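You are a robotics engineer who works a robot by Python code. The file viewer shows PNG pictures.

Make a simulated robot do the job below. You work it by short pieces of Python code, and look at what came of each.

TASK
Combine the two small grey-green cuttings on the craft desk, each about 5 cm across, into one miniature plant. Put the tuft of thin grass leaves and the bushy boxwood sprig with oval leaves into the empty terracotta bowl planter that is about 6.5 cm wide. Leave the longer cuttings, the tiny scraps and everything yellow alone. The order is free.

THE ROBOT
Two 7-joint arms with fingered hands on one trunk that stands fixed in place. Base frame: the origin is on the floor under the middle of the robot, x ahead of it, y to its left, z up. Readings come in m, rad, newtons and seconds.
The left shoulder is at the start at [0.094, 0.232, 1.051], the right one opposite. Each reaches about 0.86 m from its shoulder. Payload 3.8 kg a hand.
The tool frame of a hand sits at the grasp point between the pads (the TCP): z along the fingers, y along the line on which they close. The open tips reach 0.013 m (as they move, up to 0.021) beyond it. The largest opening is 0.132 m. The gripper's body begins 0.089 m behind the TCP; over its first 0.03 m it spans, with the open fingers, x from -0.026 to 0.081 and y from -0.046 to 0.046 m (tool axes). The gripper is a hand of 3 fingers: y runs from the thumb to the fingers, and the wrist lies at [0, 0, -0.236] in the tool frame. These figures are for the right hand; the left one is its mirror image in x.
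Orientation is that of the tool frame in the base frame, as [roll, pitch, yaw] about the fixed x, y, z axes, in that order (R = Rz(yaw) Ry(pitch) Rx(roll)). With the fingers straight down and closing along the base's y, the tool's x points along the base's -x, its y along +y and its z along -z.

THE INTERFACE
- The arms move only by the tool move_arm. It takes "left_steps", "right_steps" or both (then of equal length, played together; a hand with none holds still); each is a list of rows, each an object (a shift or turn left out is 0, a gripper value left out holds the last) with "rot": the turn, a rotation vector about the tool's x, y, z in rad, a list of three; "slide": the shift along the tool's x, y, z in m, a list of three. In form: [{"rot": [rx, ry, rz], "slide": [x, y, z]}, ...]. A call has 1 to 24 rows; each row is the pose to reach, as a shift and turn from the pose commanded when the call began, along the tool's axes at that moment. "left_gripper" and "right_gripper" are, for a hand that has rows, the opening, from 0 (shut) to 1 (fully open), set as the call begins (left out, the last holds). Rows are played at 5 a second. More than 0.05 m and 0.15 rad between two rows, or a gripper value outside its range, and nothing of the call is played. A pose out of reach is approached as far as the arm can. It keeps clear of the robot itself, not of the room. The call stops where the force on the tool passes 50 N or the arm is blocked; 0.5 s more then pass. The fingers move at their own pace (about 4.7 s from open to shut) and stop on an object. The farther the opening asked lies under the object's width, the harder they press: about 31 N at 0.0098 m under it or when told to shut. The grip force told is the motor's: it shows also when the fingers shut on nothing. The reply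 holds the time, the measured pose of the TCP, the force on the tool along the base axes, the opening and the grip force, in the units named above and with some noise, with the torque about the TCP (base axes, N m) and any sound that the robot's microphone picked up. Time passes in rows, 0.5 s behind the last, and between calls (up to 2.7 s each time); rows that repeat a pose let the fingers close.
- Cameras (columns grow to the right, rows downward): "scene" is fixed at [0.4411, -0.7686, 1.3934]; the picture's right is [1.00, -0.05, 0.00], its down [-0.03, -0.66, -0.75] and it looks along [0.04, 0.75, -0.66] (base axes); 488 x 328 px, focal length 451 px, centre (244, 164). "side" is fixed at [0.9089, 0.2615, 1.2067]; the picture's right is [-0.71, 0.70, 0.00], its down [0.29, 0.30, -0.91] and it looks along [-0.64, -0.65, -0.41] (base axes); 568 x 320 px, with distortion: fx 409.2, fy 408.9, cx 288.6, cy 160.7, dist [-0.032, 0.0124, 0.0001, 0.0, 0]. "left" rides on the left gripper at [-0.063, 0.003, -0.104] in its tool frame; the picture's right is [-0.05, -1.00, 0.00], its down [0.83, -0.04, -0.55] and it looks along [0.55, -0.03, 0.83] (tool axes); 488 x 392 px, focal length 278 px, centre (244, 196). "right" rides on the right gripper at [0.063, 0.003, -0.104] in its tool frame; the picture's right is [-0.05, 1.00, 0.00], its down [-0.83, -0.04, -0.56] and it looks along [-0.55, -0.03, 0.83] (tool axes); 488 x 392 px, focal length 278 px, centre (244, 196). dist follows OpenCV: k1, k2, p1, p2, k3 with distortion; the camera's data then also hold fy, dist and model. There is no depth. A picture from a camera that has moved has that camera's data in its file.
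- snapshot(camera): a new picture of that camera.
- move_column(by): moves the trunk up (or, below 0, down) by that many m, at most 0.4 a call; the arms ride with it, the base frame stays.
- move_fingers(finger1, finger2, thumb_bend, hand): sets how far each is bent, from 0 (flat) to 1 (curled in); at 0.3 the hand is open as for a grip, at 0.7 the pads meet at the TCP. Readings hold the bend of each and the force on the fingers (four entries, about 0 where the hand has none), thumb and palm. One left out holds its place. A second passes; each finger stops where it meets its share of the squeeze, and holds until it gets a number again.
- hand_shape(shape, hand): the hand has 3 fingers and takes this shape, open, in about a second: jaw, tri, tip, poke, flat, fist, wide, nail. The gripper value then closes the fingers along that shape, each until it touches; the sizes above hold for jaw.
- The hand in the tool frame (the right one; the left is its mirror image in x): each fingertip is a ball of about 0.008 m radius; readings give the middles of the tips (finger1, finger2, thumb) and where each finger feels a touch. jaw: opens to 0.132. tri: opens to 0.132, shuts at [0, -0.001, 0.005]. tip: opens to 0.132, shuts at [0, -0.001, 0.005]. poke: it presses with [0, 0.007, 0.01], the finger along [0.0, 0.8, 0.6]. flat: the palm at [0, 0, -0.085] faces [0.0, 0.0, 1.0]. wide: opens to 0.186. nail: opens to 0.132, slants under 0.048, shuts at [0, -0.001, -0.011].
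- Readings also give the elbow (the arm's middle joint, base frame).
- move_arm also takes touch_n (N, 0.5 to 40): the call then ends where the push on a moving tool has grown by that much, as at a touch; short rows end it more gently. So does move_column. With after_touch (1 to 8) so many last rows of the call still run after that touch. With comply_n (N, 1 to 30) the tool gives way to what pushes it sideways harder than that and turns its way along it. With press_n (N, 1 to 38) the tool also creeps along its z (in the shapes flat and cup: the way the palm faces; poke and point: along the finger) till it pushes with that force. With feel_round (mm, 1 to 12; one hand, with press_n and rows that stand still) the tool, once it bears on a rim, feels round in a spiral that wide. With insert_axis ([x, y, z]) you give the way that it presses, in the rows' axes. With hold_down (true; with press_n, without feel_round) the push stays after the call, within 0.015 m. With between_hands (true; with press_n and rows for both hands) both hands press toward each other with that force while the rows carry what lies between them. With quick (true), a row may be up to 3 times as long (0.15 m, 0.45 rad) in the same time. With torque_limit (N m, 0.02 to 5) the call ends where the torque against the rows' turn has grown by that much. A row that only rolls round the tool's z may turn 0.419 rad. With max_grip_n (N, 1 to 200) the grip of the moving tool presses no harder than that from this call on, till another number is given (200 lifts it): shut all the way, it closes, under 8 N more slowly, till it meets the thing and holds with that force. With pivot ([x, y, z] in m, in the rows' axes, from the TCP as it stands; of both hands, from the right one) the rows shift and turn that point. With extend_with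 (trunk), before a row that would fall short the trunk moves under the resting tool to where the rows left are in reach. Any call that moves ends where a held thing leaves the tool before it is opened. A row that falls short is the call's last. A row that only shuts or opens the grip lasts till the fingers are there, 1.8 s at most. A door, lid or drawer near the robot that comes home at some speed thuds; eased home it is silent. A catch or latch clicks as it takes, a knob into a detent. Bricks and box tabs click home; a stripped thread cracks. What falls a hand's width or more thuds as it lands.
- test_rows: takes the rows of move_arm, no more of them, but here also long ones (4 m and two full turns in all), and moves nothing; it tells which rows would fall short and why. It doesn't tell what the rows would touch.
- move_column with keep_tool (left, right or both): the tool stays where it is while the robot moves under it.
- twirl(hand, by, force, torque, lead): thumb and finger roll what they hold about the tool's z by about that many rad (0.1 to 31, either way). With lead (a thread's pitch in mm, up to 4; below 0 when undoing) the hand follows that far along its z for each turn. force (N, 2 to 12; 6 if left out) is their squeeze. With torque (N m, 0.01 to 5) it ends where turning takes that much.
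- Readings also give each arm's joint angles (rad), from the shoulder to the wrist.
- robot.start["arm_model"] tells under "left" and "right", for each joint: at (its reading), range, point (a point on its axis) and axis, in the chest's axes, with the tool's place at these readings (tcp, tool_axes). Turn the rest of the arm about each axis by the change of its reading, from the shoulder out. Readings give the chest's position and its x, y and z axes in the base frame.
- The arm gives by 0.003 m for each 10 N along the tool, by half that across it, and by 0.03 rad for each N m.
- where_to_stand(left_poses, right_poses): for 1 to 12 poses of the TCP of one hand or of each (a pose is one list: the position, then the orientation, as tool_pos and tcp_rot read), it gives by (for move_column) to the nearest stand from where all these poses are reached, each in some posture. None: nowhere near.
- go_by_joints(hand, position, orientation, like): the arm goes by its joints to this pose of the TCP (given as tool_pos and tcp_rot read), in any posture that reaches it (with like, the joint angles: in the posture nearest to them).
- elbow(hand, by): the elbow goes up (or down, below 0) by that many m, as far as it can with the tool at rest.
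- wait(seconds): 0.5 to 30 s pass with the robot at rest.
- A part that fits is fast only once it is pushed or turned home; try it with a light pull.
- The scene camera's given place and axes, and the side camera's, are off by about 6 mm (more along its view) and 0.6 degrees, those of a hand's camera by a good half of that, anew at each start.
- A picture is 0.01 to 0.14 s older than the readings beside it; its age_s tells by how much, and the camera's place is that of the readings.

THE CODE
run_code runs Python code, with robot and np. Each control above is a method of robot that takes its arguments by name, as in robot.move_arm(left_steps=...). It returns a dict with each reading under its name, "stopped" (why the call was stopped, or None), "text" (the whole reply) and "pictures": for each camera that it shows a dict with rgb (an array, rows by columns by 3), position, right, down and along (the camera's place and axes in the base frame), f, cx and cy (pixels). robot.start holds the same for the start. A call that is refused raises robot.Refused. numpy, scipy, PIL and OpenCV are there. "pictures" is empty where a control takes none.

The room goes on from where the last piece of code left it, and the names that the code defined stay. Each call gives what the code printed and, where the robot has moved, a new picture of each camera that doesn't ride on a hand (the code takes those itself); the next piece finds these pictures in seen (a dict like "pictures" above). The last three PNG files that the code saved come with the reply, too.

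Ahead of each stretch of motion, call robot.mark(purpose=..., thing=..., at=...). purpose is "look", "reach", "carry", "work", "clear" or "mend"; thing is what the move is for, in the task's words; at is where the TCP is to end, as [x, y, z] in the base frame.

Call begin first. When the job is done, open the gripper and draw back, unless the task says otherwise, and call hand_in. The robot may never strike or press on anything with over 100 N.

Request:
begin()

```text
The code runs in /workdir/runs/start0.
time_s: 0.0
left_tool_pos: [0.437, -0.0403, 1.1034]
left_tcp_rot: [-3.14, 0.0, -3.14]
left_force: [-0.9, 0.4, 0.3]
left_torque: [-0.01, -0.02, 0.01]
left_width: 0.1321
left_finger_force: 0.1
left_shape: jaw
left_bend: [0.3, 0.3, 0.3]
left_finger forces: [0.0, 0.0, 0.0, 0.0, 0.0, 0.0]
left_fingertips: [[-0.0121, 0.0738, 0.005], [0.0119, 0.0729, 0.0049], [-0.0006, -0.0756, 0.0041]]
left_joint angles: [2.585, 0.623, -1.152, 1.328, -1.105, 1.946, -0.147]
left_elbow: [0.3695, 0.2238, 1.2163]
right_tool_pos: [0.3494, -0.4187, 1.0054]
right_tcp_rot: [-3.141, 0.0, -3.141]
right_force: [0.4, 0.2, 0.4]
right_torque: [0.0, 0.01, -0.01]
right_width: 0.1321
right_finger_force: 0.0
right_shape: jaw
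right_bend: [0.3, 0.3, 0.3]
right_finger forces: [0.0, 0.0, 0.1, 0.0, 0.1, 0.0]
right_fingertips: [[0.0118, 0.0744, 0.0047], [-0.012, 0.0734, 0.0046], [-0.0004, -0.0748, 0.0041]]
right_joint angles: [-0.155, 1.787, 1.264, 1.948, -1.143, 2.011, 2.203]
right_elbow: [0.1212, -0.5517, 1.1041]
trunk travel left (down, up): [-0.336, 0.146]
chest position: [0.0496, -0.0002, 1.0349]
chest axes: [[0.8646, 0.0, -0.5025], [0.0, 1.0, 0.0], [0.5025, 0.0, 0.8646]]
at 0 s; pictures: scene, side
```

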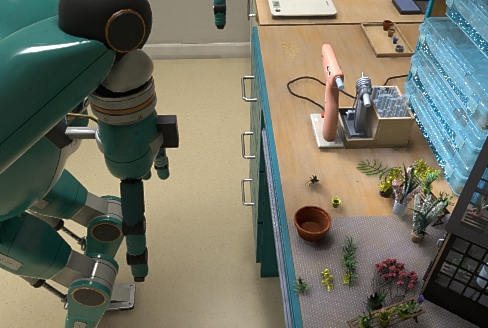

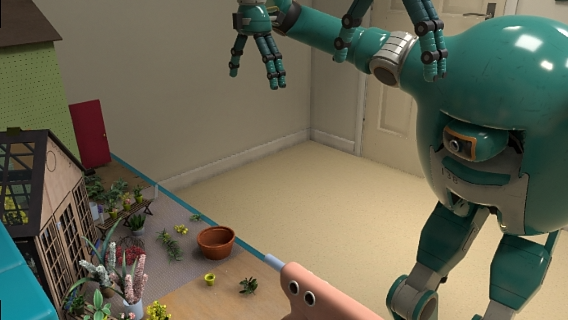

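```python
from PIL import Image
import cv2
print(robot.start.keys())
P=robot.start['pictures']
for k,v in P.items(): print(k,{a:b for a,b in v.items() if a!='rgb'})
def crop(im,box,s,name):
    Image.fromarray(im).crop(box).resize(((box[2]-box[0])*s,(box[3]-box[1])*s),Image.BICUBIC).save(name)
crop(P['scene']['rgb'],(270,140,460,328),6,'a.png')
crop(P['side']['rgb'],(110,180,290,320),6,'b.png')
print(robot.start['arm_model'])
```

```text
dict_keys(['stopped', 'text', 'time_s', 'left_tool_pos', 'left_tcp_rot', 'left_force', 'left_torque', 'left_width', 'left_finger_force', 'left_shape', 'left_bend', 'left_finger forces', 'left_fingertips', 'left_joint angles', 'left_elbow', 'right_tool_pos', 'right_tcp_rot', 'right_force', 'right_torque', 'right_width', 'right_finger_force', 'right_shape', 'right_bend', 'right_finger forces', 'right_fingertips', 'right_joint angles', 'right_elbow', 'trunk travel left (down, up)', 'chest position', 'chest axes', 'pictures', 'arm_model'])
scene {'position': array([ 0.4411, -0.7686,  1.3934]), 'right': array([ 0.9988, -0.0494,  0.    ]), 'down': array([-0.0328, -0.6634, -0.7476]), 'along': array([ 0.0369,  0.7466, -0.6642]), 'f': 450.6, 'cx': 244.0, 'cy': 164.0, 'age_s': 0.072}
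right {'position': array([ 0.2856, -0.4151,  1.1097]), 'right': array([ 5.060e-02,  9.987e-01, -2.000e-04]), 'down': array([ 0.8303, -0.0419,  0.5557]), 'along': array([ 0.555 , -0.0282, -0.8313]), 'f': 278.2, 'cx': 244.0, 'cy': 196.0, 'age_s': 0.039}
left {'position': array([ 0.5015, -0.0375,  1.2075]), 'right': array([ 0.054 , -0.9986,  0.002 ]), 'down': array([-0.8309, -0.0438,  0.5547]), 'along': array([-0.5538, -0.0316, -0.832 ]), 'f': 278.2, 'cx': 244.0, 'cy': 196.0, 'age_s': 0.035}
side {'position': array([0.9089, 0.2615, 1.2067]), 'right': array([-0.7147,  0.6995,  0.    ]), 'down': array([ 0.2892,  0.2955, -0.9105]), 'along': array([-0.6369, -0.6507, -0.4135]), 'f': 409.2, 'cx': 288.6, 'cy': 160.7, 'fy': 408.9, 'dist': array([-0.032 ,  0.0124,  0.0001,  0.    ,  0.    ]), 'model': 'radial', 'age_s': 0.064}
{'left': {'at': [2.58483, 0.62361, -1.15244, 1.3282, -1.10479, 1.94552, -0.14696], 'range': [[-1.15192, 2.96706], [-0.40143, 2.56563], [-2.56563, 2.56563], [0.03491, 2.51327], [-2.86234, 2.86234], [-2.00713, 2.00713], [-3.00197, 3.00197]], 'point': [[0.02, 0.1739, 0.0], [0.0308, 0.2318, 0.036], [0.0792, 0.2381, 0.1195], [0.1867, 0.2245, 0.3197], [0.1962, 0.1456, 0.38], [0.1829, -0.0405, 0.4582], [0.2106, -0.0406, 0.4107]], 'axis': [[0.0, -0.9553, -0.2955], [-0.849, -0.1562, 0.5049], [-0.501, -0.0659, -0.8629], [0.844, -0.2577, -0.4704], [0.0655, 0.9199, -0.3866], [0.8548, 0.1482, 0.4974], [-0.5031, 0.0011, 0.8643]], 'slides': [False, False, False, False, False, False, False], 'tcp': [0.3018, -0.0408, 0.2539], 'tool_axes': [[-0.8643, -0.0018, -0.5031], [-0.001, 1.0, -0.0018], [0.5031, -0.0011, -0.8643]]}, 'right': {'at': [-0.15499, 1.78669, 1.26432, 1.94849, -1.14284, 2.00992, 2.20191], 'range': [[-1.15192, 2.96706], [-0.40143, 2.56563], [-2.56563, 2.56563], [0.03491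, 2.51327], [-2.86234, 2.86234], [-2.00713, 2.00713], [-3.00197, 3.00197]], 'point': [[0.02, -0.1739, 0.0], [0.0169, -0.2428, 0.0002], [0.0156, -0.3373, 0.021], [0.0258, -0.5521, 0.0955], [0.0702, -0.5261, 0.181], [0.1548, -0.418, 0.3297], [0.1824, -0.418, 0.2821]], 'axis': [[0.0, -0.9553, 0.2955], [-0.988, 0.0456, 0.1474], [-0.013, -0.9765, 0.2152], [-0.8956, 0.1071, 0.4319], [0.4182, 0.5341, 0.7348], [-0.51, 0.8074, -0.2966], [0.5026, -0.0002, -0.8645]], 'slides': [False, False, False, False, False, False, False], 'tcp': [0.2736, -0.418, 0.1253], 'tool_axes': [[-0.8645, 0.0, -0.5026], [0.0001, 1.0, -0.0002], [0.5026, -0.0002, -0.8645]]}}
at 0 s; pictures: a.png, b.png
```

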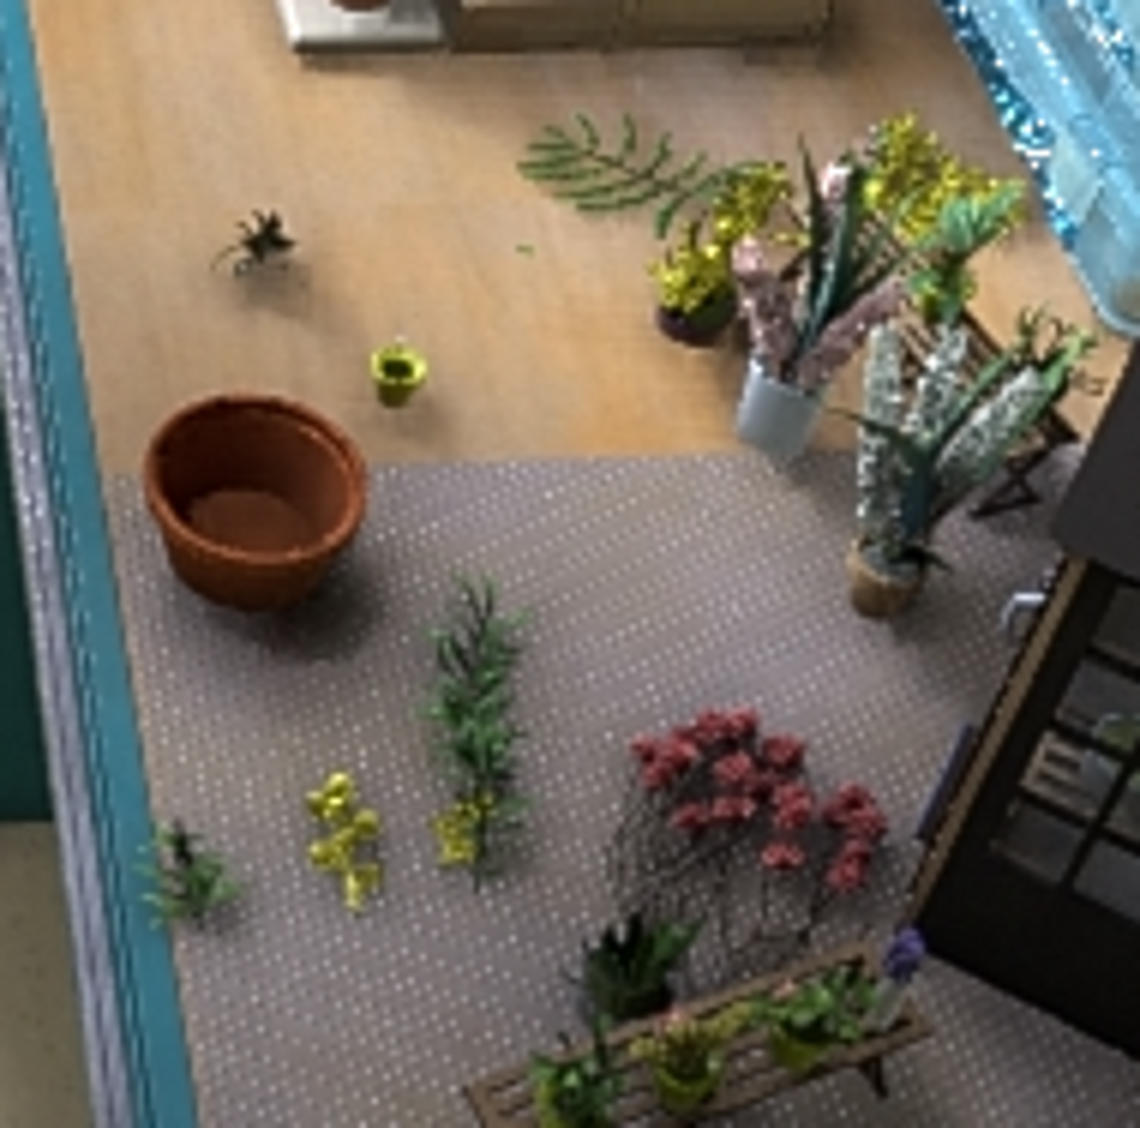

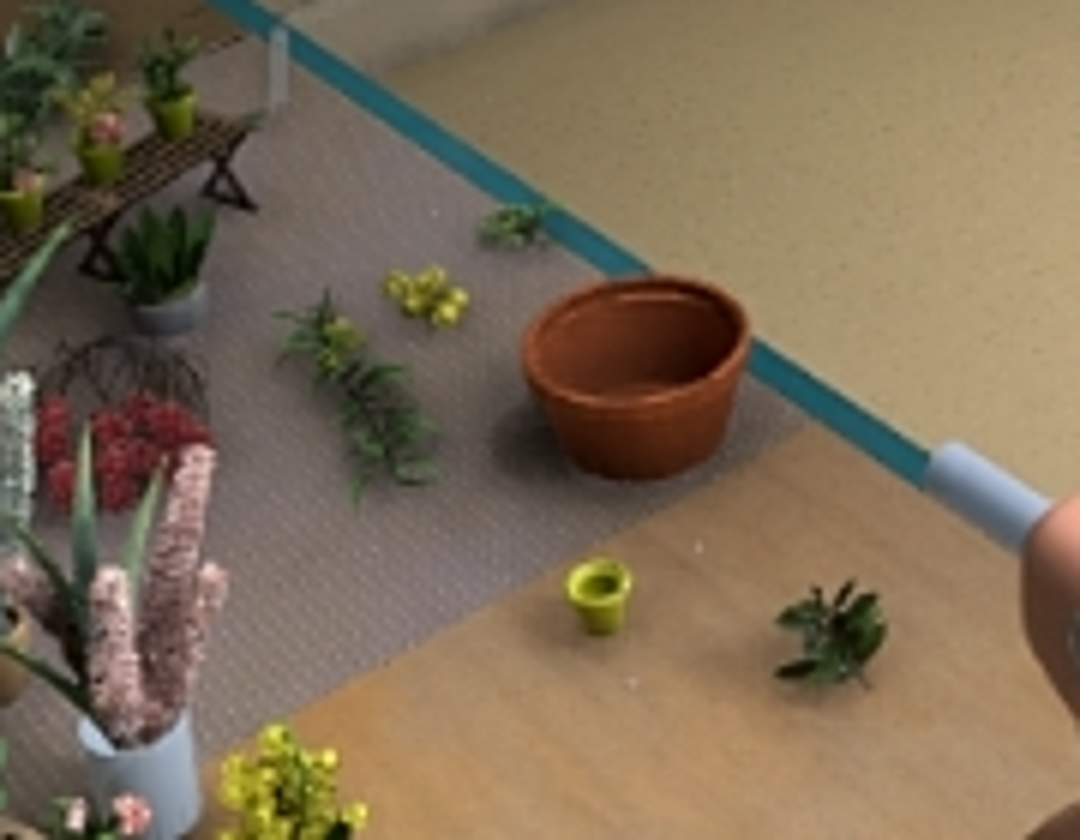

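```python
def ray(c,u,v):
    fy=c.get('fy',c['f'])
    if 'dist' in c:
        K=np.array([[c['f'],0,c['cx']],[0,fy,c['cy']],[0,0,1]])
        x,y=cv2.undistortPoints(np.array([[[u,v]]],float),K,np.array(c['dist'],float))[0,0]
    else: x=(u-c['cx'])/c['f']; y=(v-c['cy'])/fy
    d=np.array(c['right'])*x+np.array(c['down'])*y+np.array(c['along'])
    return np.array(c['position']),d/np.linalg.norm(d)
def tri(*rs):
    A=np.zeros((3,3));b=np.zeros(3)
    for o,d in rs:
        M=np.eye(3)-np.outer(d,d);A+=M;b+=M@o
    p=np.linalg.solve(A,b)
    return p,[float(np.linalg.norm(np.cross(p-o,d))) for o,d in rs]
def onz(c,u,v,z):
    o,d=ray(c,u,v);return o+d*(z-o[2])/d[2]
def proj(c,p):
    q=np.array(p)-c['position'];x=q@c['right']/(q@c['along']);y=q@c['down']/(q@c['along'])
    if 'dist' in c:
        r2=x*x+y*y;k=1+c['dist'][0]*r2+c['dist'][1]*r2*r2;x*=k;y*=k
    return np.array([c['cx']+c['f']*x,c['cy']+c.get('fy',c['f'])*y])
np.set_printoptions(precision=4,suppress=True)
S=lambda x,y:ray(P['scene'],270+x/6,140+y/6)
D=lambda x,y:ray(P['side'],110+x/6,180+y/6)
for n,a,b in [('bowl rim',(256,478),(637,340)),('sprig',(262,243),(835,635)),('tuft',(190,882),(513,226)),('ypot top',(399,366),(599,580)),('yellow',(343,838),(428,295)),('yel2',(462,835),(338,342)),('plant',(630,965),(165,260))]:
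    print(n,tri(S(*a),D(*b)))
crop(P['right']['rgb'],(0,0,488,392),2,'a.png')
crop(P['left']['rgb'],(0,0,488,392),2,'b.png')
```

```text
bowl rim (array([ 0.587 , -0.2478,  0.7943]), [0.0008024332529365946, 0.0008024332529361468])
sprig (array([ 0.6108, -0.1295,  0.7751]), [0.0002883630316589564, 0.0002883630316589587])
tuft (array([ 0.5545, -0.365 ,  0.766 ]), [0.000982301122831652, 0.0009823011228315562])
ypot top (array([ 0.6435, -0.1879,  0.7763]), [0.0012141470878934727, 0.0012141470878933877])
yellow (array([ 0.5969, -0.3516,  0.7645]), [0.0006510254204944639, 0.0006510254204942633])
yel2 (array([ 0.6297, -0.351 ,  0.7627]), [0.0009130906528769081, 0.0009130906528771473])
plant (array([ 0.6582, -0.4037,  0.7812]), [0.0009259635747944039, 0.0009259635747943278])
at 0 s; pictures: a.png, b.png
```

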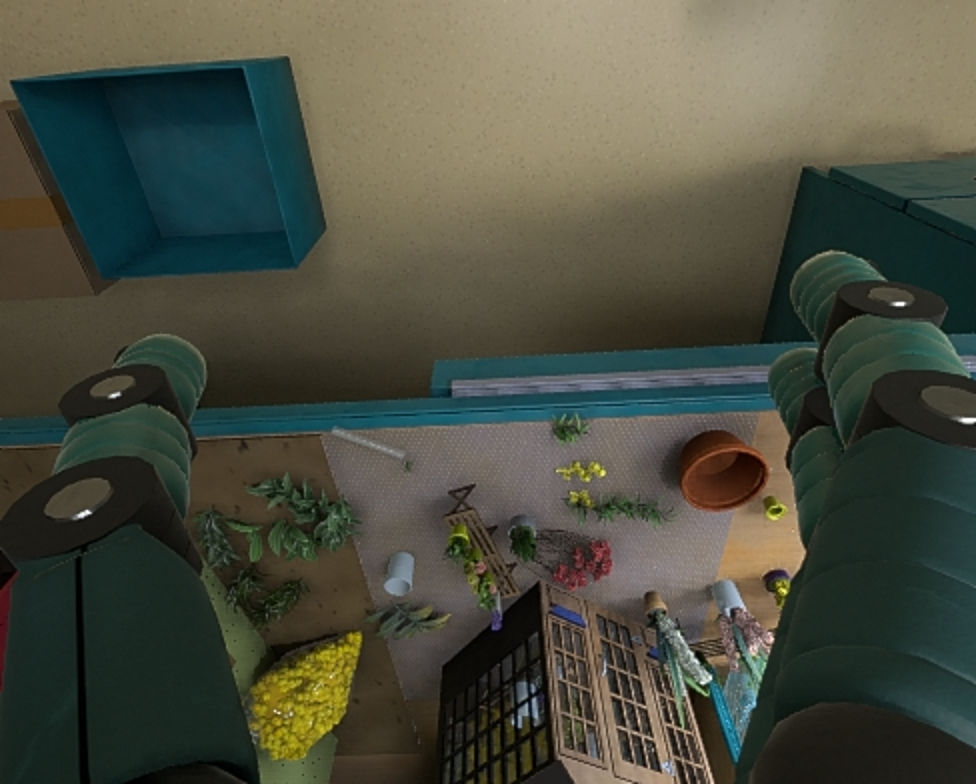

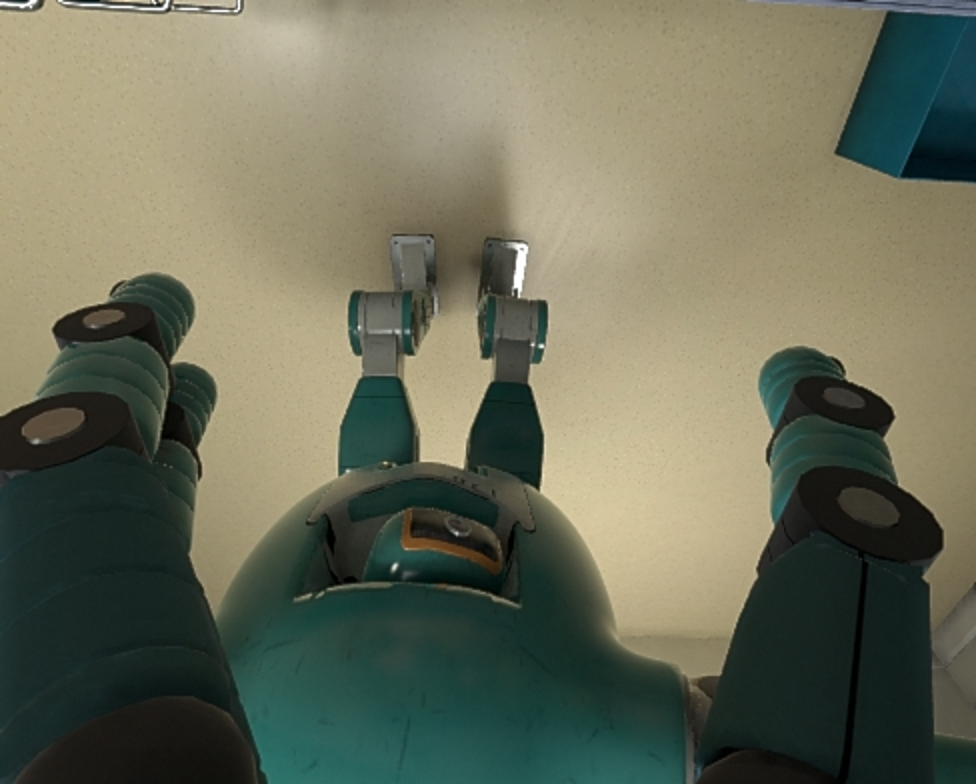

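```python
def snap(cam,n=1):
    ims=[]
    for i in range(n):
        r=robot.snapshot(camera=cam); c=r['pictures'][cam]; ims.append(c['rgb'].astype(float))
    c=dict(c); c['rgb']=np.clip(np.mean(ims,0)+.5,0,255).astype(np.uint8); return c
R0=snap('right',6); SD0=snap('side',6); SC0=snap('scene',6)
def ortho(c,x0,x1,y0,y1,z,res,name=None,grid=0.01,gam=0.8):
    # picture: up = +x, left = +y
    xs=np.arange(x1,x0,-res);ys=np.arange(y1,y0,-res)
    X,Y=np.meshgrid(xs,ys,indexing='ij');Q=np.stack([X,Y,np.full_like(X,z)],-1)-c['position']
    a=Q@c['along'];x=Q@c['right']/a;y=Q@c['down']/a
    if 'dist' in c:
        r2=x*x+y*y;k=1+c['dist'][0]*r2+c['dist'][1]*r2*r2;x=x*k;y=y*k
    im=cv2.remap(c['rgb'],(c['cx']+c['f']*x-.5).astype(np.float32),(c['cy']+c.get('fy',c['f'])*y-.5).astype(np.float32),cv2.INTER_CUBIC)
    im=(255*(im/255.)**gam).astype(np.uint8)
    if grid:
        for g in np.arange(np.ceil(x0/grid)*grid,x1,grid):
            r=int(round((x1-g)/res));cv2.line(im,(0,r),(12,r),(255,255,255),1);cv2.putText(im,'%.2f'%g,(14,r+4),0,0.4,(255,255,255),1)
        for g in np.arange(np.ceil(y0/grid)*grid,y1,grid):
            r=int(round((y1-g)/res));cv2.line(im,(r,0),(r,12),(255,255,255),1);cv2.putText(im,'%.2f'%g,(r-18,26),0,0.4,(255,255,255),1)
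    if name: Image.fromarray(im).save(name)
    return im
ortho(R0,0.5,0.76,-0.76,-0.18,0.765,0.0004,'a.png',0.05)
crop(SD0['rgb'],(70,150,190,240),9,'b.png')
crop(R0['rgb'],(85,205,245,335),7,'c.png')
```

```text
at 0 s; pictures: a.png, b.png, c.png
```

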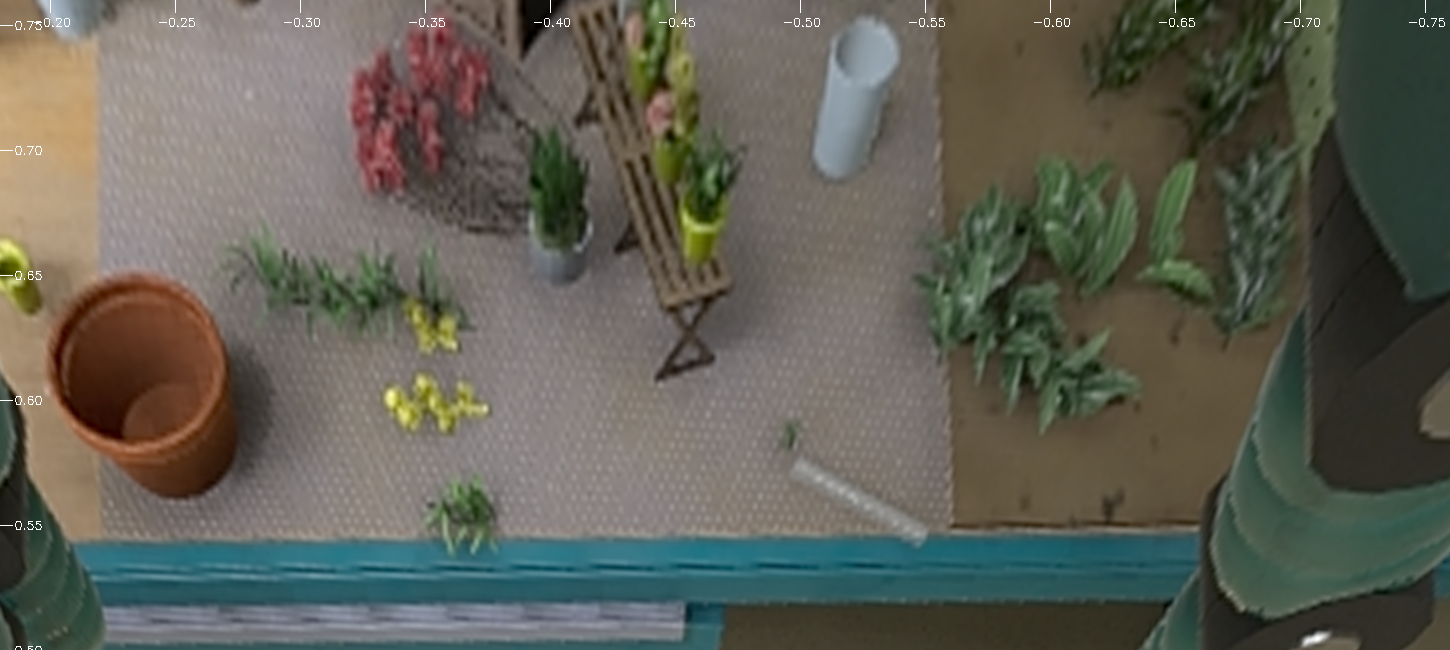

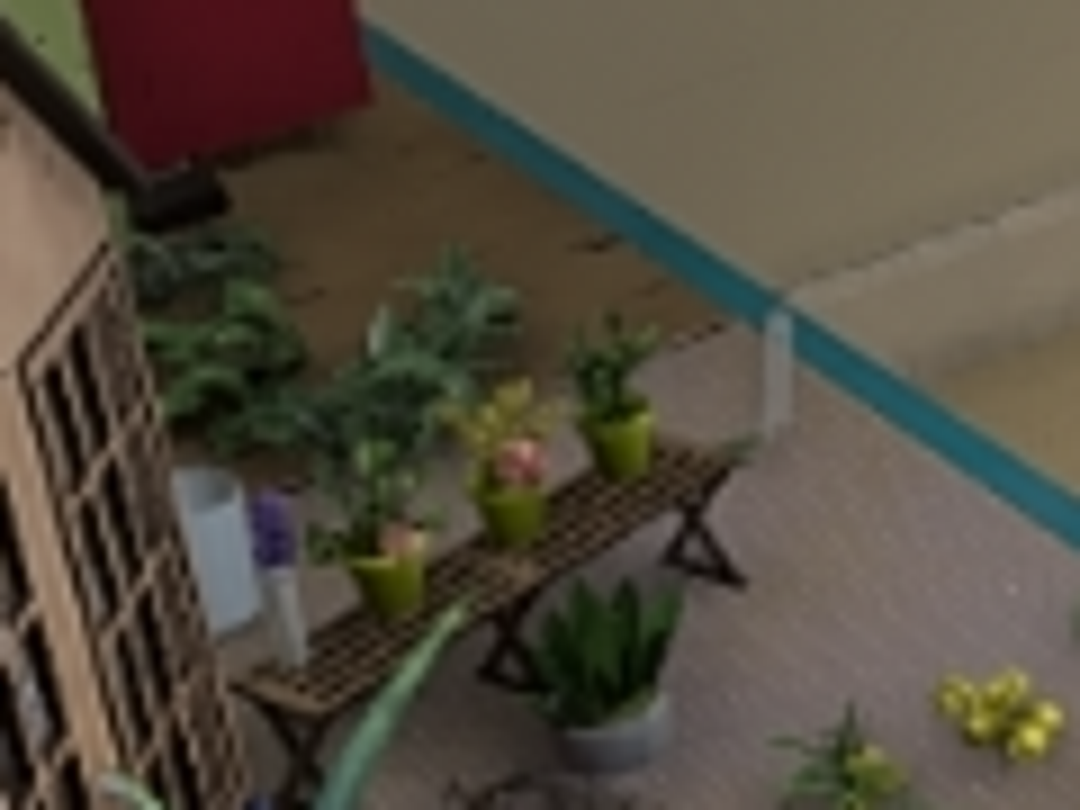

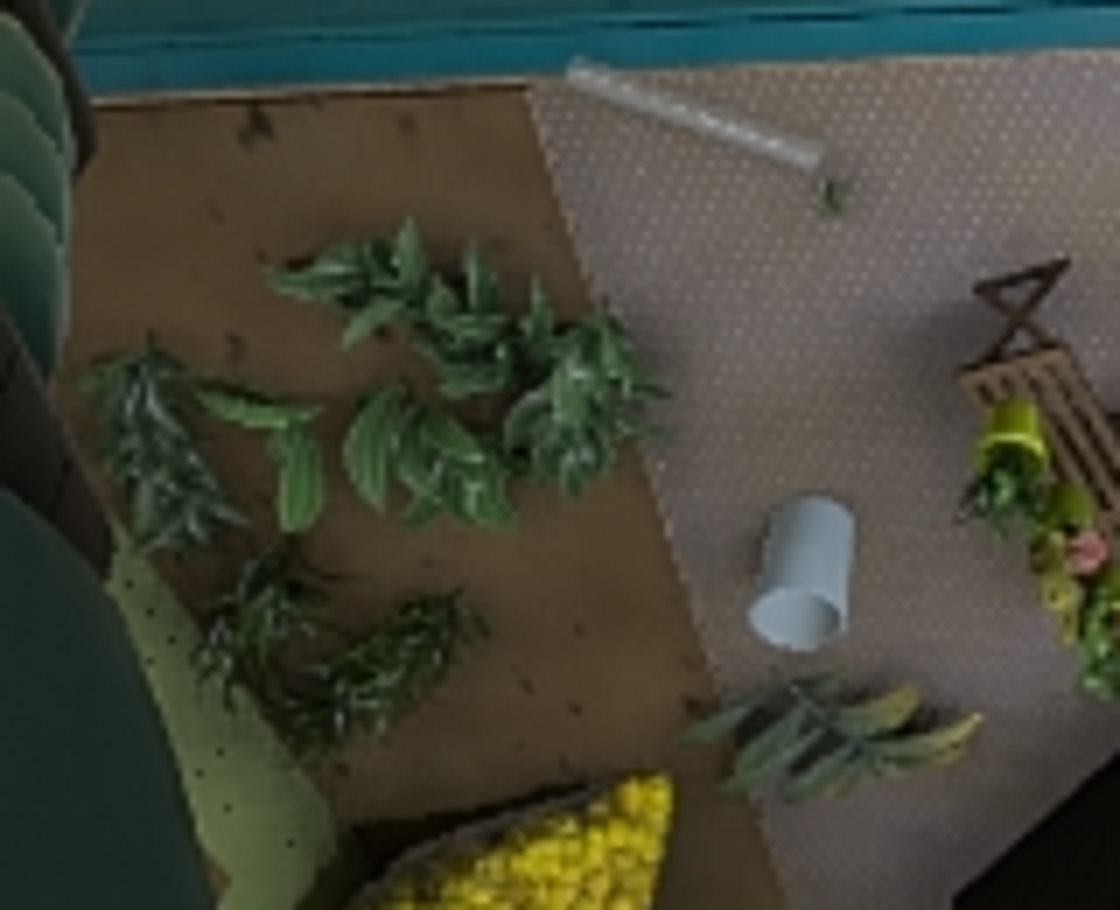

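```python
crop(SC0['rgb'],(250,0,440,150),6,'a.png')
ims=[ortho(c,0.52,0.59,-0.40,-0.33,0.766,0.00015) for c in (R0,SC0,SD0)]
ims2=[ortho(c,0.575,0.645,-0.165,-0.095,0.773,0.00015) for c in (R0,SC0,SD0)]
Image.fromarray(np.vstack([np.hstack(ims),np.hstack(ims2)])).save('b.png')
# desk height from mat corner and other points
Rr=lambda x,y:ray(R0,x/2,y/2)
print('mat corner',tri(S(107,472),D(812,425),Rr(757,412)))
print('tuft',tri(S(190,882),D(513,226),Rr(569,429)))
print('yellow',tri(S(343,838),D(428,295),Rr(583,470)))
print('bowl rim',tri(S(256,478),D(637,340),Rr(725,477)))
crop(R0['rgb'],(255,190,405,290),8,'c.png')
```

```text
mat corner (array([ 0.5488, -0.2175,  0.761 ]), [0.002367684971968739, 0.0008824504043827796, 0.0025680977351081697])
tuft (array([ 0.5541, -0.3653,  0.7655]), [0.0009986538500668335, 0.001198490759487054, 0.0007667774356988128])
yellow (array([ 0.5969, -0.3521,  0.7646]), [0.0005404731243656797, 0.0008970004127354746, 0.0005620074762028086])
bowl rim (array([ 0.5861, -0.2484,  0.7932]), [0.001834716814467179, 0.0006873019840147397, 0.001703410700444498])
at 0 s; pictures: a.png, b.png, c.png
```

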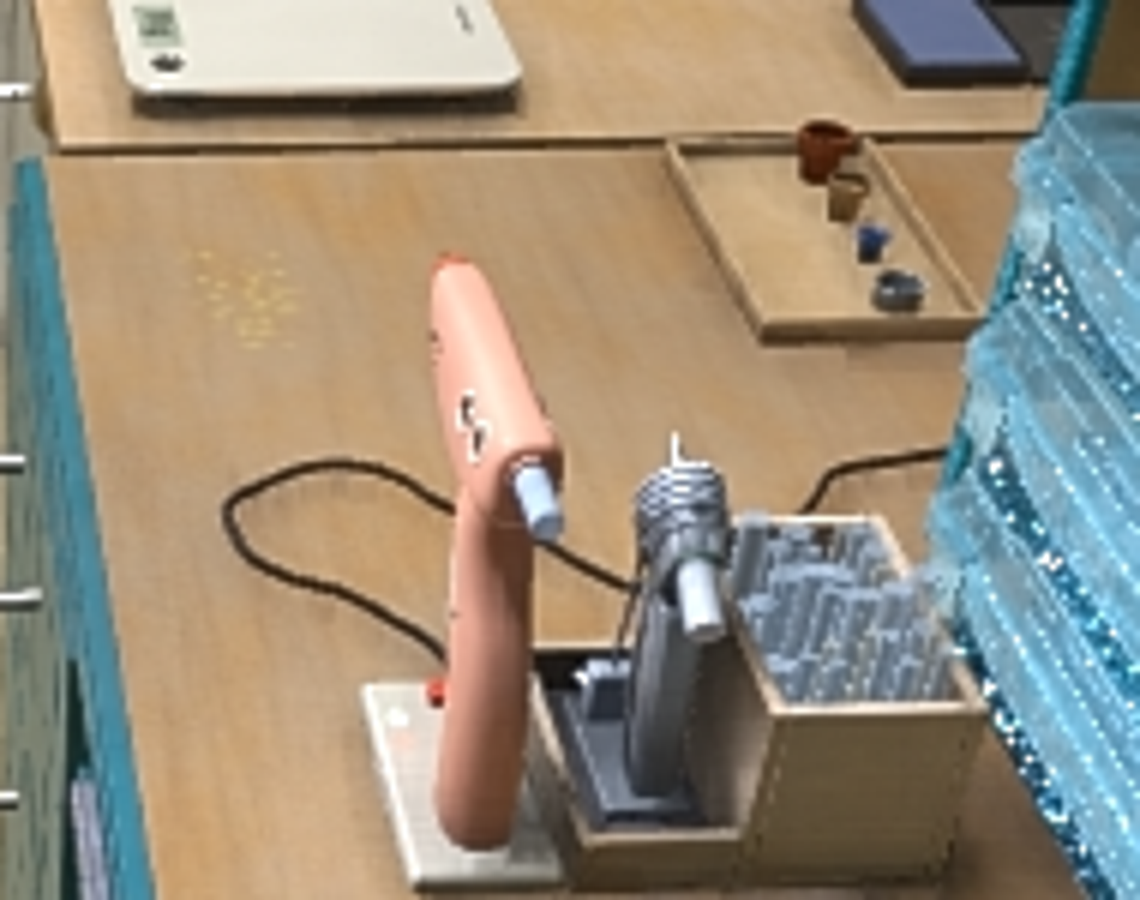

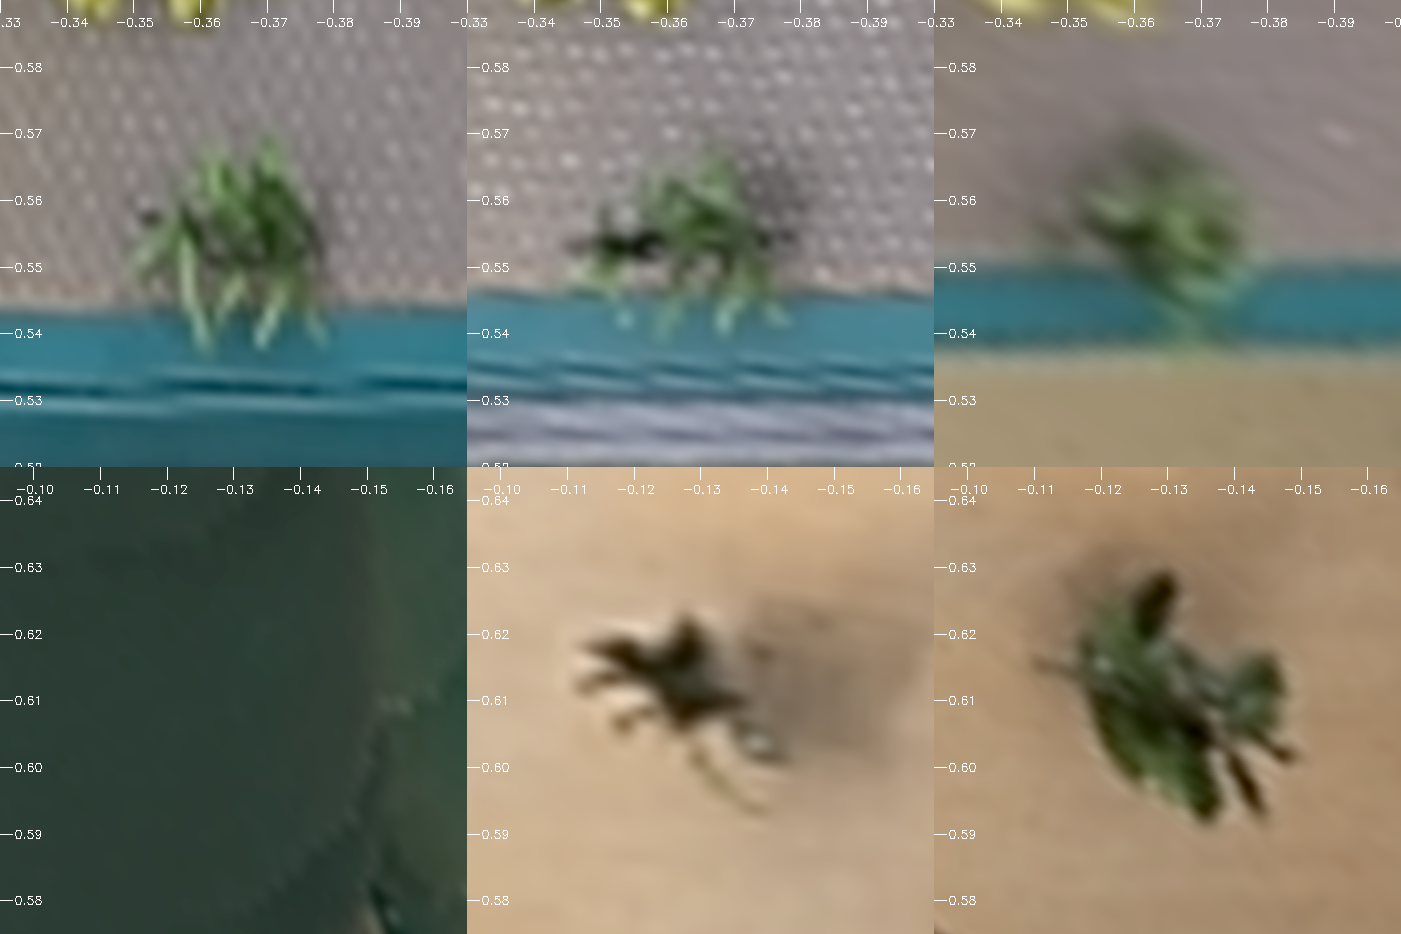

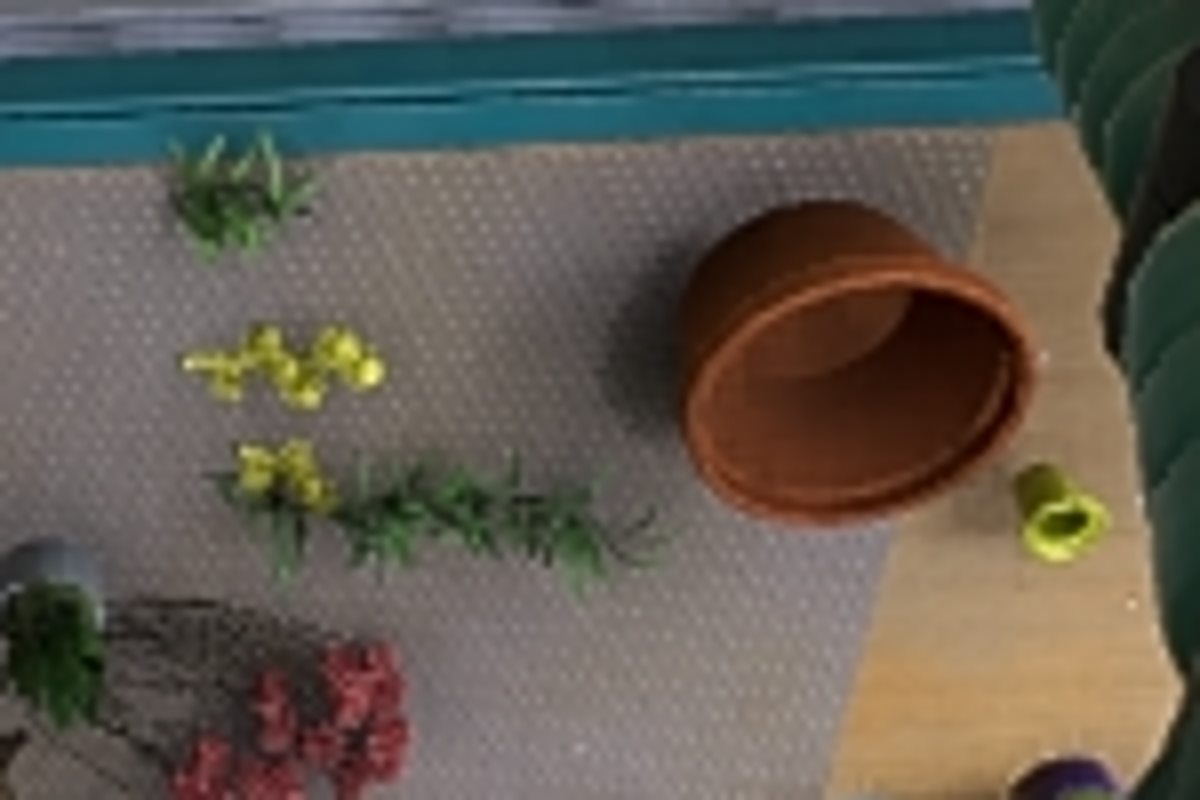

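```python
from scipy.spatial.transform import Rotation as Rot, Slerp
crop(SD0['rgb'],(230,230,400,320),7,'a.png')
print('glue stick end',tri(ray(SC0,250+546/6,525/6),ray(SD0,110+942/6,180+465/6)))
print('glue stick in',tri(ray(SC0,250+530/6,470/6),ray(SD0,110+1035/6,180+530/6)))
for n,(x,y) in dict(base_fl=(412,890),base_fr=(565,888),base_bl=(365,695),handle=(478,850)).items(): print(n,onz(SC0,250+x/6,y/6,0.762))
Rd=Rot.from_euler('xyz',[np.pi,0,np.pi])
def Ryaw(deg): return Rot.from_euler('z',deg,degrees=True)*Rd
last=robot.start
def cur(r=None):
    r=r or last
    return np.array(r['right_tool_pos']),Rot.from_euler('xyz',r['right_tcp_rot'])
def rows_for(poses,p0=None,Q0=None):
    if p0 is None: p0,Q0=cur()
    return [{'slide':[float(a) for a in Q0.inv().apply(np.array(p)-p0)],'rot':[float(a) for a in (Q0.inv()*Q).as_rotvec()]} for p,Q in poses]
for yaw in (0,-45,45,-90):
    t=robot.test_rows(right_steps=rows_for([([0.555,-0.365,0.83],Ryaw(0)),([0.555,-0.365,0.76],Ryaw(0)),([0.555,-0.365,0.83],Ryaw(0)),([0.586,-0.248,0.83],Ryaw(0)),([0.586,-0.248,0.79],Ryaw(0)),([0.61,-0.13,0.84],Ryaw(yaw)),([0.61,-0.13,0.765],Ryaw(yaw))]))
    print(yaw,t['text'])
```

```text
glue stick end (array([ 0.6677, -0.0201,  0.9198]), [0.0005416790215554198, 0.0005416790215555131])
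glue stick in (array([0.6691, 0.0082, 0.9227]), [0.0007885494284026879, 0.0007885494284026429])
base_fl [ 0.6425 -0.0152  0.762 ]
base_fr [ 0.6986 -0.0169  0.762 ]
base_bl [0.6449 0.1069 0.762 ]
handle [0.6711 0.0067 0.762 ]
0 right hand would fall short: row 4, 5, 6, 7 (row 4: joint 2 at its end (1 is at the shoulder); short by 0.036 m and 0.0 rad; another posture of the arm reaches the last pose; with extend_with the robot looks for a place from which the rows are in reach)
right fingertips at the last pose, as now bent (base frame): [[0.598, -0.055, 0.761], [0.622, -0.055, 0.761], [0.61, -0.204, 0.762]]
-45 right hand would fall short: row 4, 5, 6, 7 (row 4: joint 2 at its end (1 is at the shoulder); short by 0.036 m and 0.0 rad; another posture of the arm reaches the last pose; with extend_with the robot looks for a place from which the rows are in reach)
right fingertips at the last pose, as now bent (base frame): [[0.653, -0.069, 0.761], [0.67, -0.086, 0.761], [0.556, -0.182, 0.762]]
45 right hand would fall short: row 4, 5, 6, 7 (row 4: joint 2 at its end (1 is at the shoulder); short by 0.036 m and 0.0 rad; another posture of the arm reaches the last pose; with extend_with the robot looks for a place from which the rows are in reach)
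right fingertips at the last pose, as now bent (base frame): [[0.549, -0.086, 0.761], [0.566, -0.069, 0.761], [0.663, -0.182, 0.762]]
-90 right hand would fall short: row 4, 5, 6, 7 (row 4: joint 2 at its end (1 is at the shoulder); short by 0.036 m and 0.0 rad; another posture of the arm reaches the last pose; with extend_with the robot looks for a place from which the rows are in reach)
right fingertips at the last pose, as now bent (base frame): [[0.684, -0.117, 0.761], [0.684, -0.141, 0.761], [0.535, -0.129, 0.762]]
at 0 s; pictures: scene, side, a.png
```

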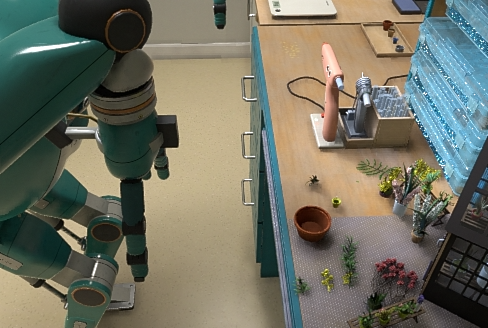

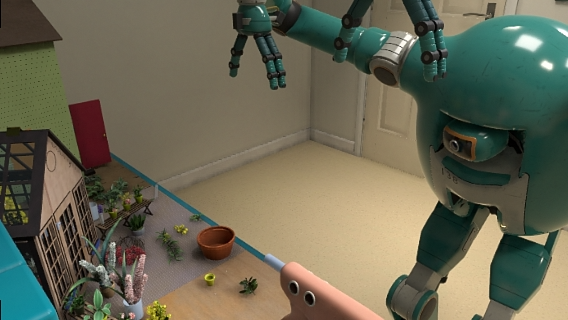

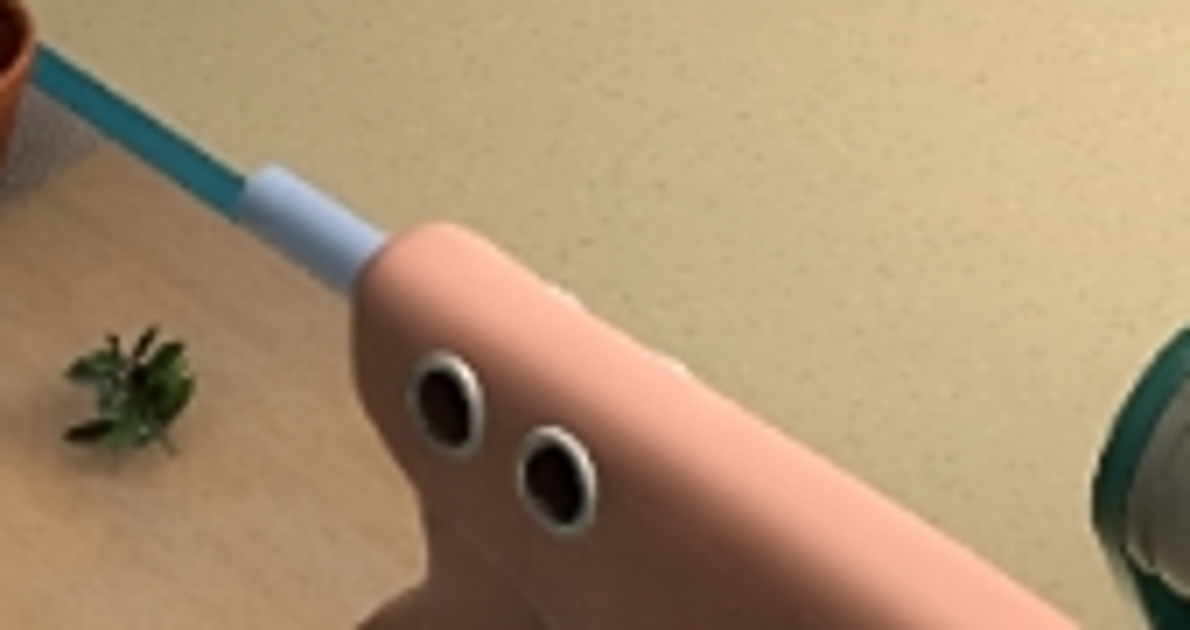

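```python
for yaw in (-45,-20,0,20,40,60,90):
    t=robot.test_rows(right_steps=rows_for([([0.555,-0.365,0.83],Ryaw(yaw)),([0.555,-0.365,0.76],Ryaw(yaw)),([0.555,-0.365,0.82],Ryaw(yaw)),([0.586,-0.248,0.82],Ryaw(yaw)),([0.586,-0.248,0.79],Ryaw(yaw)),([0.586,-0.248,0.83],Ryaw(yaw)),([0.61,-0.13,0.83],Ryaw(yaw)),([0.61,-0.13,0.765],Ryaw(yaw))]))
    print(yaw,t['text'].split('\n')[0])
print(t.keys())
AM=robot.start['arm_model']['right']
def fk(q,r=None,full=False):
    r=r or robot.start
    C=np.array(r['chest axes']).T;c=np.array(r['chest position'])
    R=np.eye(3);t=np.zeros(3);pts=[]
    for i in range(7):
        a=np.array(AM['axis'][i]);p=np.array(AM['point'][i]);Ri=Rot.from_rotvec(a/np.linalg.norm(a)*(q[i]-AM['at'][i])).as_matrix()
        pts.append(c+C@(R@p+t))
        t=t+R@(p-Ri@p);R=R@Ri
    pos=c+C@(R@np.array(AM['tcp'])+t);M=C@R@np.array(AM['tool_axes']).T
    return (pos,M,pts) if full else (pos,M)
print(fk(robot.start['right_joint angles'],full=True))
```

```text
-45 right hand would fall short: row 4, 5, 6, 7, 8 (row 4: joint 2 at its end (1 is at the shoulder); short by 0.037 m and 0.0 rad; another posture of the arm reaches the last pose; with extend_with the robot looks for a place from which the rows are in reach)
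-20 right hand would fall short: row 4, 5, 6, 7, 8 (row 4: joint 2 at its end (1 is at the shoulder); short by 0.037 m and 0.0 rad; another posture of the arm reaches the last pose; with extend_with the robot looks for a place from which the rows are in reach)
0 right hand would fall short: row 4, 5, 6, 7, 8 (row 4: joint 2 at its end (1 is at the shoulder); short by 0.037 m and 0.0 rad; another posture of the arm reaches the last pose; with extend_with the robot looks for a place from which the rows are in reach)
20 right hand would fall short: row 4, 5, 6, 7, 8 (row 4: joint 2 at its end (1 is at the shoulder); short by 0.037 m and 0.0 rad; another posture of the arm reaches the last pose; with extend_with the robot looks for a place from which the rows are in reach)
40 right hand would fall short: row 4, 5, 6, 7, 8 (row 4: joint 2 at its end (1 is at the shoulder); short by 0.037 m and 0.0 rad; another posture of the arm reaches the last pose; with extend_with the robot looks for a place from which the rows are in reach)
60 right hand would fall short: row 4, 5, 6, 7, 8 (row 4: joint 2 at its end (1 is at the shoulder); short by 0.035 m and 0.0 rad; another posture of the arm reaches the last pose; with extend_with the robot looks for a place from which the rows are in reach)
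90 right hand would fall short: row 4, 5, 6, 7, 8 (row 4: joint 2 at its end (1 is at the shoulder); short by 0.039 m and 0.0 rad; another posture of the arm reaches the last pose; with extend_with the robot looks for a place from which the rows are in reach)
dict_keys(['stopped', 'text', 'right hand would fall short', 'right fingertips at the last pose, as now bent (base frame)', 'pictures'])
(array([ 0.349 , -0.4184,  1.0058]), array([[-1.    ,  0.0014, -0.0009],
       [ 0.0014,  1.    , -0.001 ],
       [ 0.0009, -0.001 , -1.    ]]), [array([ 0.0669, -0.1741,  1.0249]), array([ 0.0643, -0.243 ,  1.0266]), array([ 0.0737, -0.3375,  1.0452]), array([ 0.12  , -0.5523,  1.1046]), array([ 0.2013, -0.5263,  1.1562]), array([ 0.3493, -0.4182,  1.2422]), array([ 0.3491, -0.4183,  1.1871])])
at 0 s; pictures: scene, side
```

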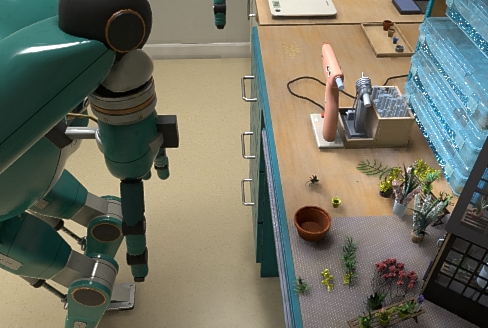

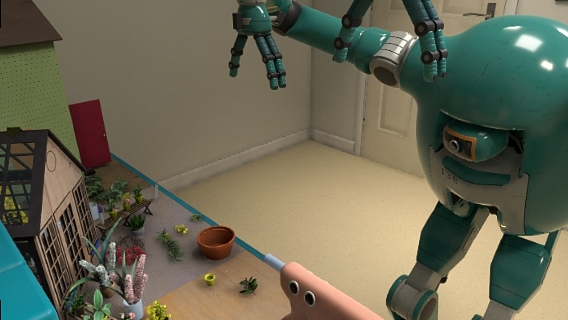

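```python
from scipy.optimize import least_squares
lo,hi=np.array(AM['range']).T
def ik(p,Q,q0,ez=None):
    def f(q):
        pos,M,pts=fk(q,full=True)
        e=list((pos-p)*10)+list((Rot.from_matrix(M)*Q.inv()).as_rotvec())+list(1e-3*(q-q0))
        if ez is not None: e.append((pts[3][2]-ez)*1)
        return e
    s=least_squares(f,np.clip(q0,lo+1e-3,hi-1e-3),bounds=(lo,hi));pos,M,pts=fk(s.x,full=True)
    return s.x,np.linalg.norm(pos-p),pts[3]
qs=np.array(robot.start['right_joint angles'])
for ez in (0.95,1.0,1.05,1.1,1.15):
    print('elbow z',ez)
    for p in ([0.53,-0.37,0.87],[0.555,-0.365,0.76],[0.586,-0.248,0.82],[0.61,-0.13,0.765]):
        q,e,el=ik(np.array(p),Ryaw(0),np.array([1.6,1.0,-0.4,1.4,-1.2,1.6,1.5]),ez);print(p,q.round(2),round(e,4),el)
```

```text
elbow z 0.95
[0.53, -0.37, 0.87] [ 1.32  1.27 -0.32  1.66 -1.73  2.01  2.15] 0.0003 [ 0.2853 -0.4938  0.9823]
[0.555, -0.365, 0.76] [ 1.25  1.21 -0.51  1.56 -1.83  1.75  2.09] 0.0 [ 0.2853 -0.4858  0.95  ]
[0.586, -0.248, 0.82] [ 1.51  0.94 -0.54  1.51 -1.92  1.97  2.28] 0.0 [ 0.3568 -0.4081  0.95  ]
[0.61, -0.13, 0.765] [ 1.66  0.72 -0.83  1.32 -1.93  1.78  2.41] 0.0 [ 0.3937 -0.3302  0.95  ]
elbow z 1.0
[0.53, -0.37, 0.87] [ 1.37  1.33 -0.42  1.65 -1.67  1.95  2.16] 0.0 [ 0.2819 -0.4989  1.    ]
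[0.555, -0.365, 0.76] [ 1.42  1.35 -0.84  1.57 -1.66  1.57  2.12] 0.0 [ 0.2861 -0.496   1.    ]
[0.586, -0.248, 0.82] [ 1.66  1.09 -0.85  1.51 -1.71  1.78  2.33] 0.0 [ 0.354  -0.4282  1.    ]
[0.61, -0.13, 0.765] [ 1.82  0.82 -1.15  1.32 -1.69  1.59  2.46] 0.0 [ 0.3996 -0.3426  1.    ]
elbow z 1.05
[0.53, -0.37, 0.87] [ 1.56  1.48 -0.78  1.66 -1.51  1.76  2.16] 0.0 [ 0.2706 -0.5079  1.05  ]
[0.555, -0.365, 0.76] [ 1.71  1.43 -1.28  1.58 -1.5   1.38  2.13] 0.0 [ 0.2906 -0.4941  1.05  ]
[0.586, -0.248, 0.82] [ 1.86  1.18 -1.19  1.52 -1.53  1.59  2.34] 0.0 [ 0.3518 -0.4339  1.05  ]
[0.61, -0.13, 0.765] [ 2.01  0.87 -1.49  1.33 -1.48  1.4   2.46] 0.0 [ 0.4027 -0.3401  1.05  ]
elbow z 1.1
[0.53, -0.37, 0.87] [ 1.93  1.57 -1.29  1.68 -1.38  1.57  2.14] 0.0 [ 0.2634 -0.5055  1.1   ]
[0.555, -0.365, 0.76] [ 2.08  1.43 -1.81  1.58 -1.34  1.19  2.1 ] 0.0 [ 0.299 -0.48   1.1  ]
[0.586, -0.248, 0.82] [ 2.11  1.21 -1.58  1.53 -1.36  1.4   2.32] 0.0 [ 0.3502 -0.4269  1.1   ]
[0.61, -0.13, 0.765] [ 2.21  0.85 -1.85  1.33 -1.23  1.2   2.42] 0.0 [ 0.4029 -0.3221  1.1   ]
elbow z 1.15
[0.53, -0.37, 0.87] [ 2.42  1.56 -1.93  1.68 -1.25  1.39  2.09] 0.0 [ 0.2603 -0.4918  1.15  ]
[0.555, -0.365, 0.76] [ 2.42  1.33 -2.34  1.57 -1.11  0.99  2.01] 0.0 [ 0.3127 -0.4499  1.15  ]
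[0.586, -0.248, 0.82] [ 2.37  1.17 -2.    1.52 -1.16  1.21  2.25] 0.0 [ 0.3495 -0.4055  1.15  ]
[0.61, -0.13, 0.765] [ 2.43  0.74 -2.26  1.32 -0.88  0.99  2.28] 0.0 [ 0.3989 -0.2812  1.15  ]
at 0 s; pictures: none, as the robot has not moved
```

```python
ph=np.array([0.545,-0.366,0.865])
qh,e,el=ik(ph,Ryaw(0),np.array([1.6,1.4,-0.8,1.6,-1.5,1.7,2.1]),1.04);print(qh)
for s in np.linspace(0,1,11):
    pos,M,pts=fk(qs+(qh-qs)*s,full=True);print(round(s,1),pos,M[:,2],pts[3])
```

```text
[ 1.5673  1.4166 -0.762   1.604  -1.5558  1.7773  2.1441]
0.0 [ 0.349  -0.4184  1.0058] [-0.0009 -0.001  -1.    ] [ 0.12   -0.5523  1.1046]
0.1 [ 0.3625 -0.43    0.9905] [ 0.0102  0.0371 -0.9993] [ 0.1216 -0.5557  1.0892]
0.2 [ 0.3778 -0.4378  0.9729] [ 0.0172  0.0743 -0.9971] [ 0.1275 -0.5577  1.073 ]
0.3 [ 0.395  -0.4412  0.9538] [ 0.0195  0.1079 -0.994 ] [ 0.1378 -0.5581  1.0573]
0.4 [ 0.4141 -0.4396  0.9342] [ 0.017   0.1346 -0.9908] [ 0.1522 -0.5565  1.0431]
0.5 [ 0.4349 -0.4332  0.9153] [ 0.0105  0.1514 -0.9884] [ 0.1703 -0.5526  1.0315]
0.6 [ 0.4567 -0.4227  0.8981] [ 0.0015  0.1552 -0.9879] [ 0.1914 -0.5464  1.0235]
0.7 [ 0.479  -0.409   0.8837] [-0.0074  0.1435 -0.9896] [ 0.2144 -0.5377  1.0198]
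0.8 [ 0.5013 -0.3938  0.8729] [-0.0129  0.1142 -0.9934] [ 0.2384 -0.5268  1.0212]
0.9 [ 0.5234 -0.3788  0.8664] [-0.0116  0.0664 -0.9977] [ 0.2621 -0.5138  1.0279]
1.0 [ 0.545 -0.366  0.865] [-0.  0. -1.] [ 0.2843 -0.4991  1.04  ]
at 0 s; pictures: none, as the robot has not moved
```

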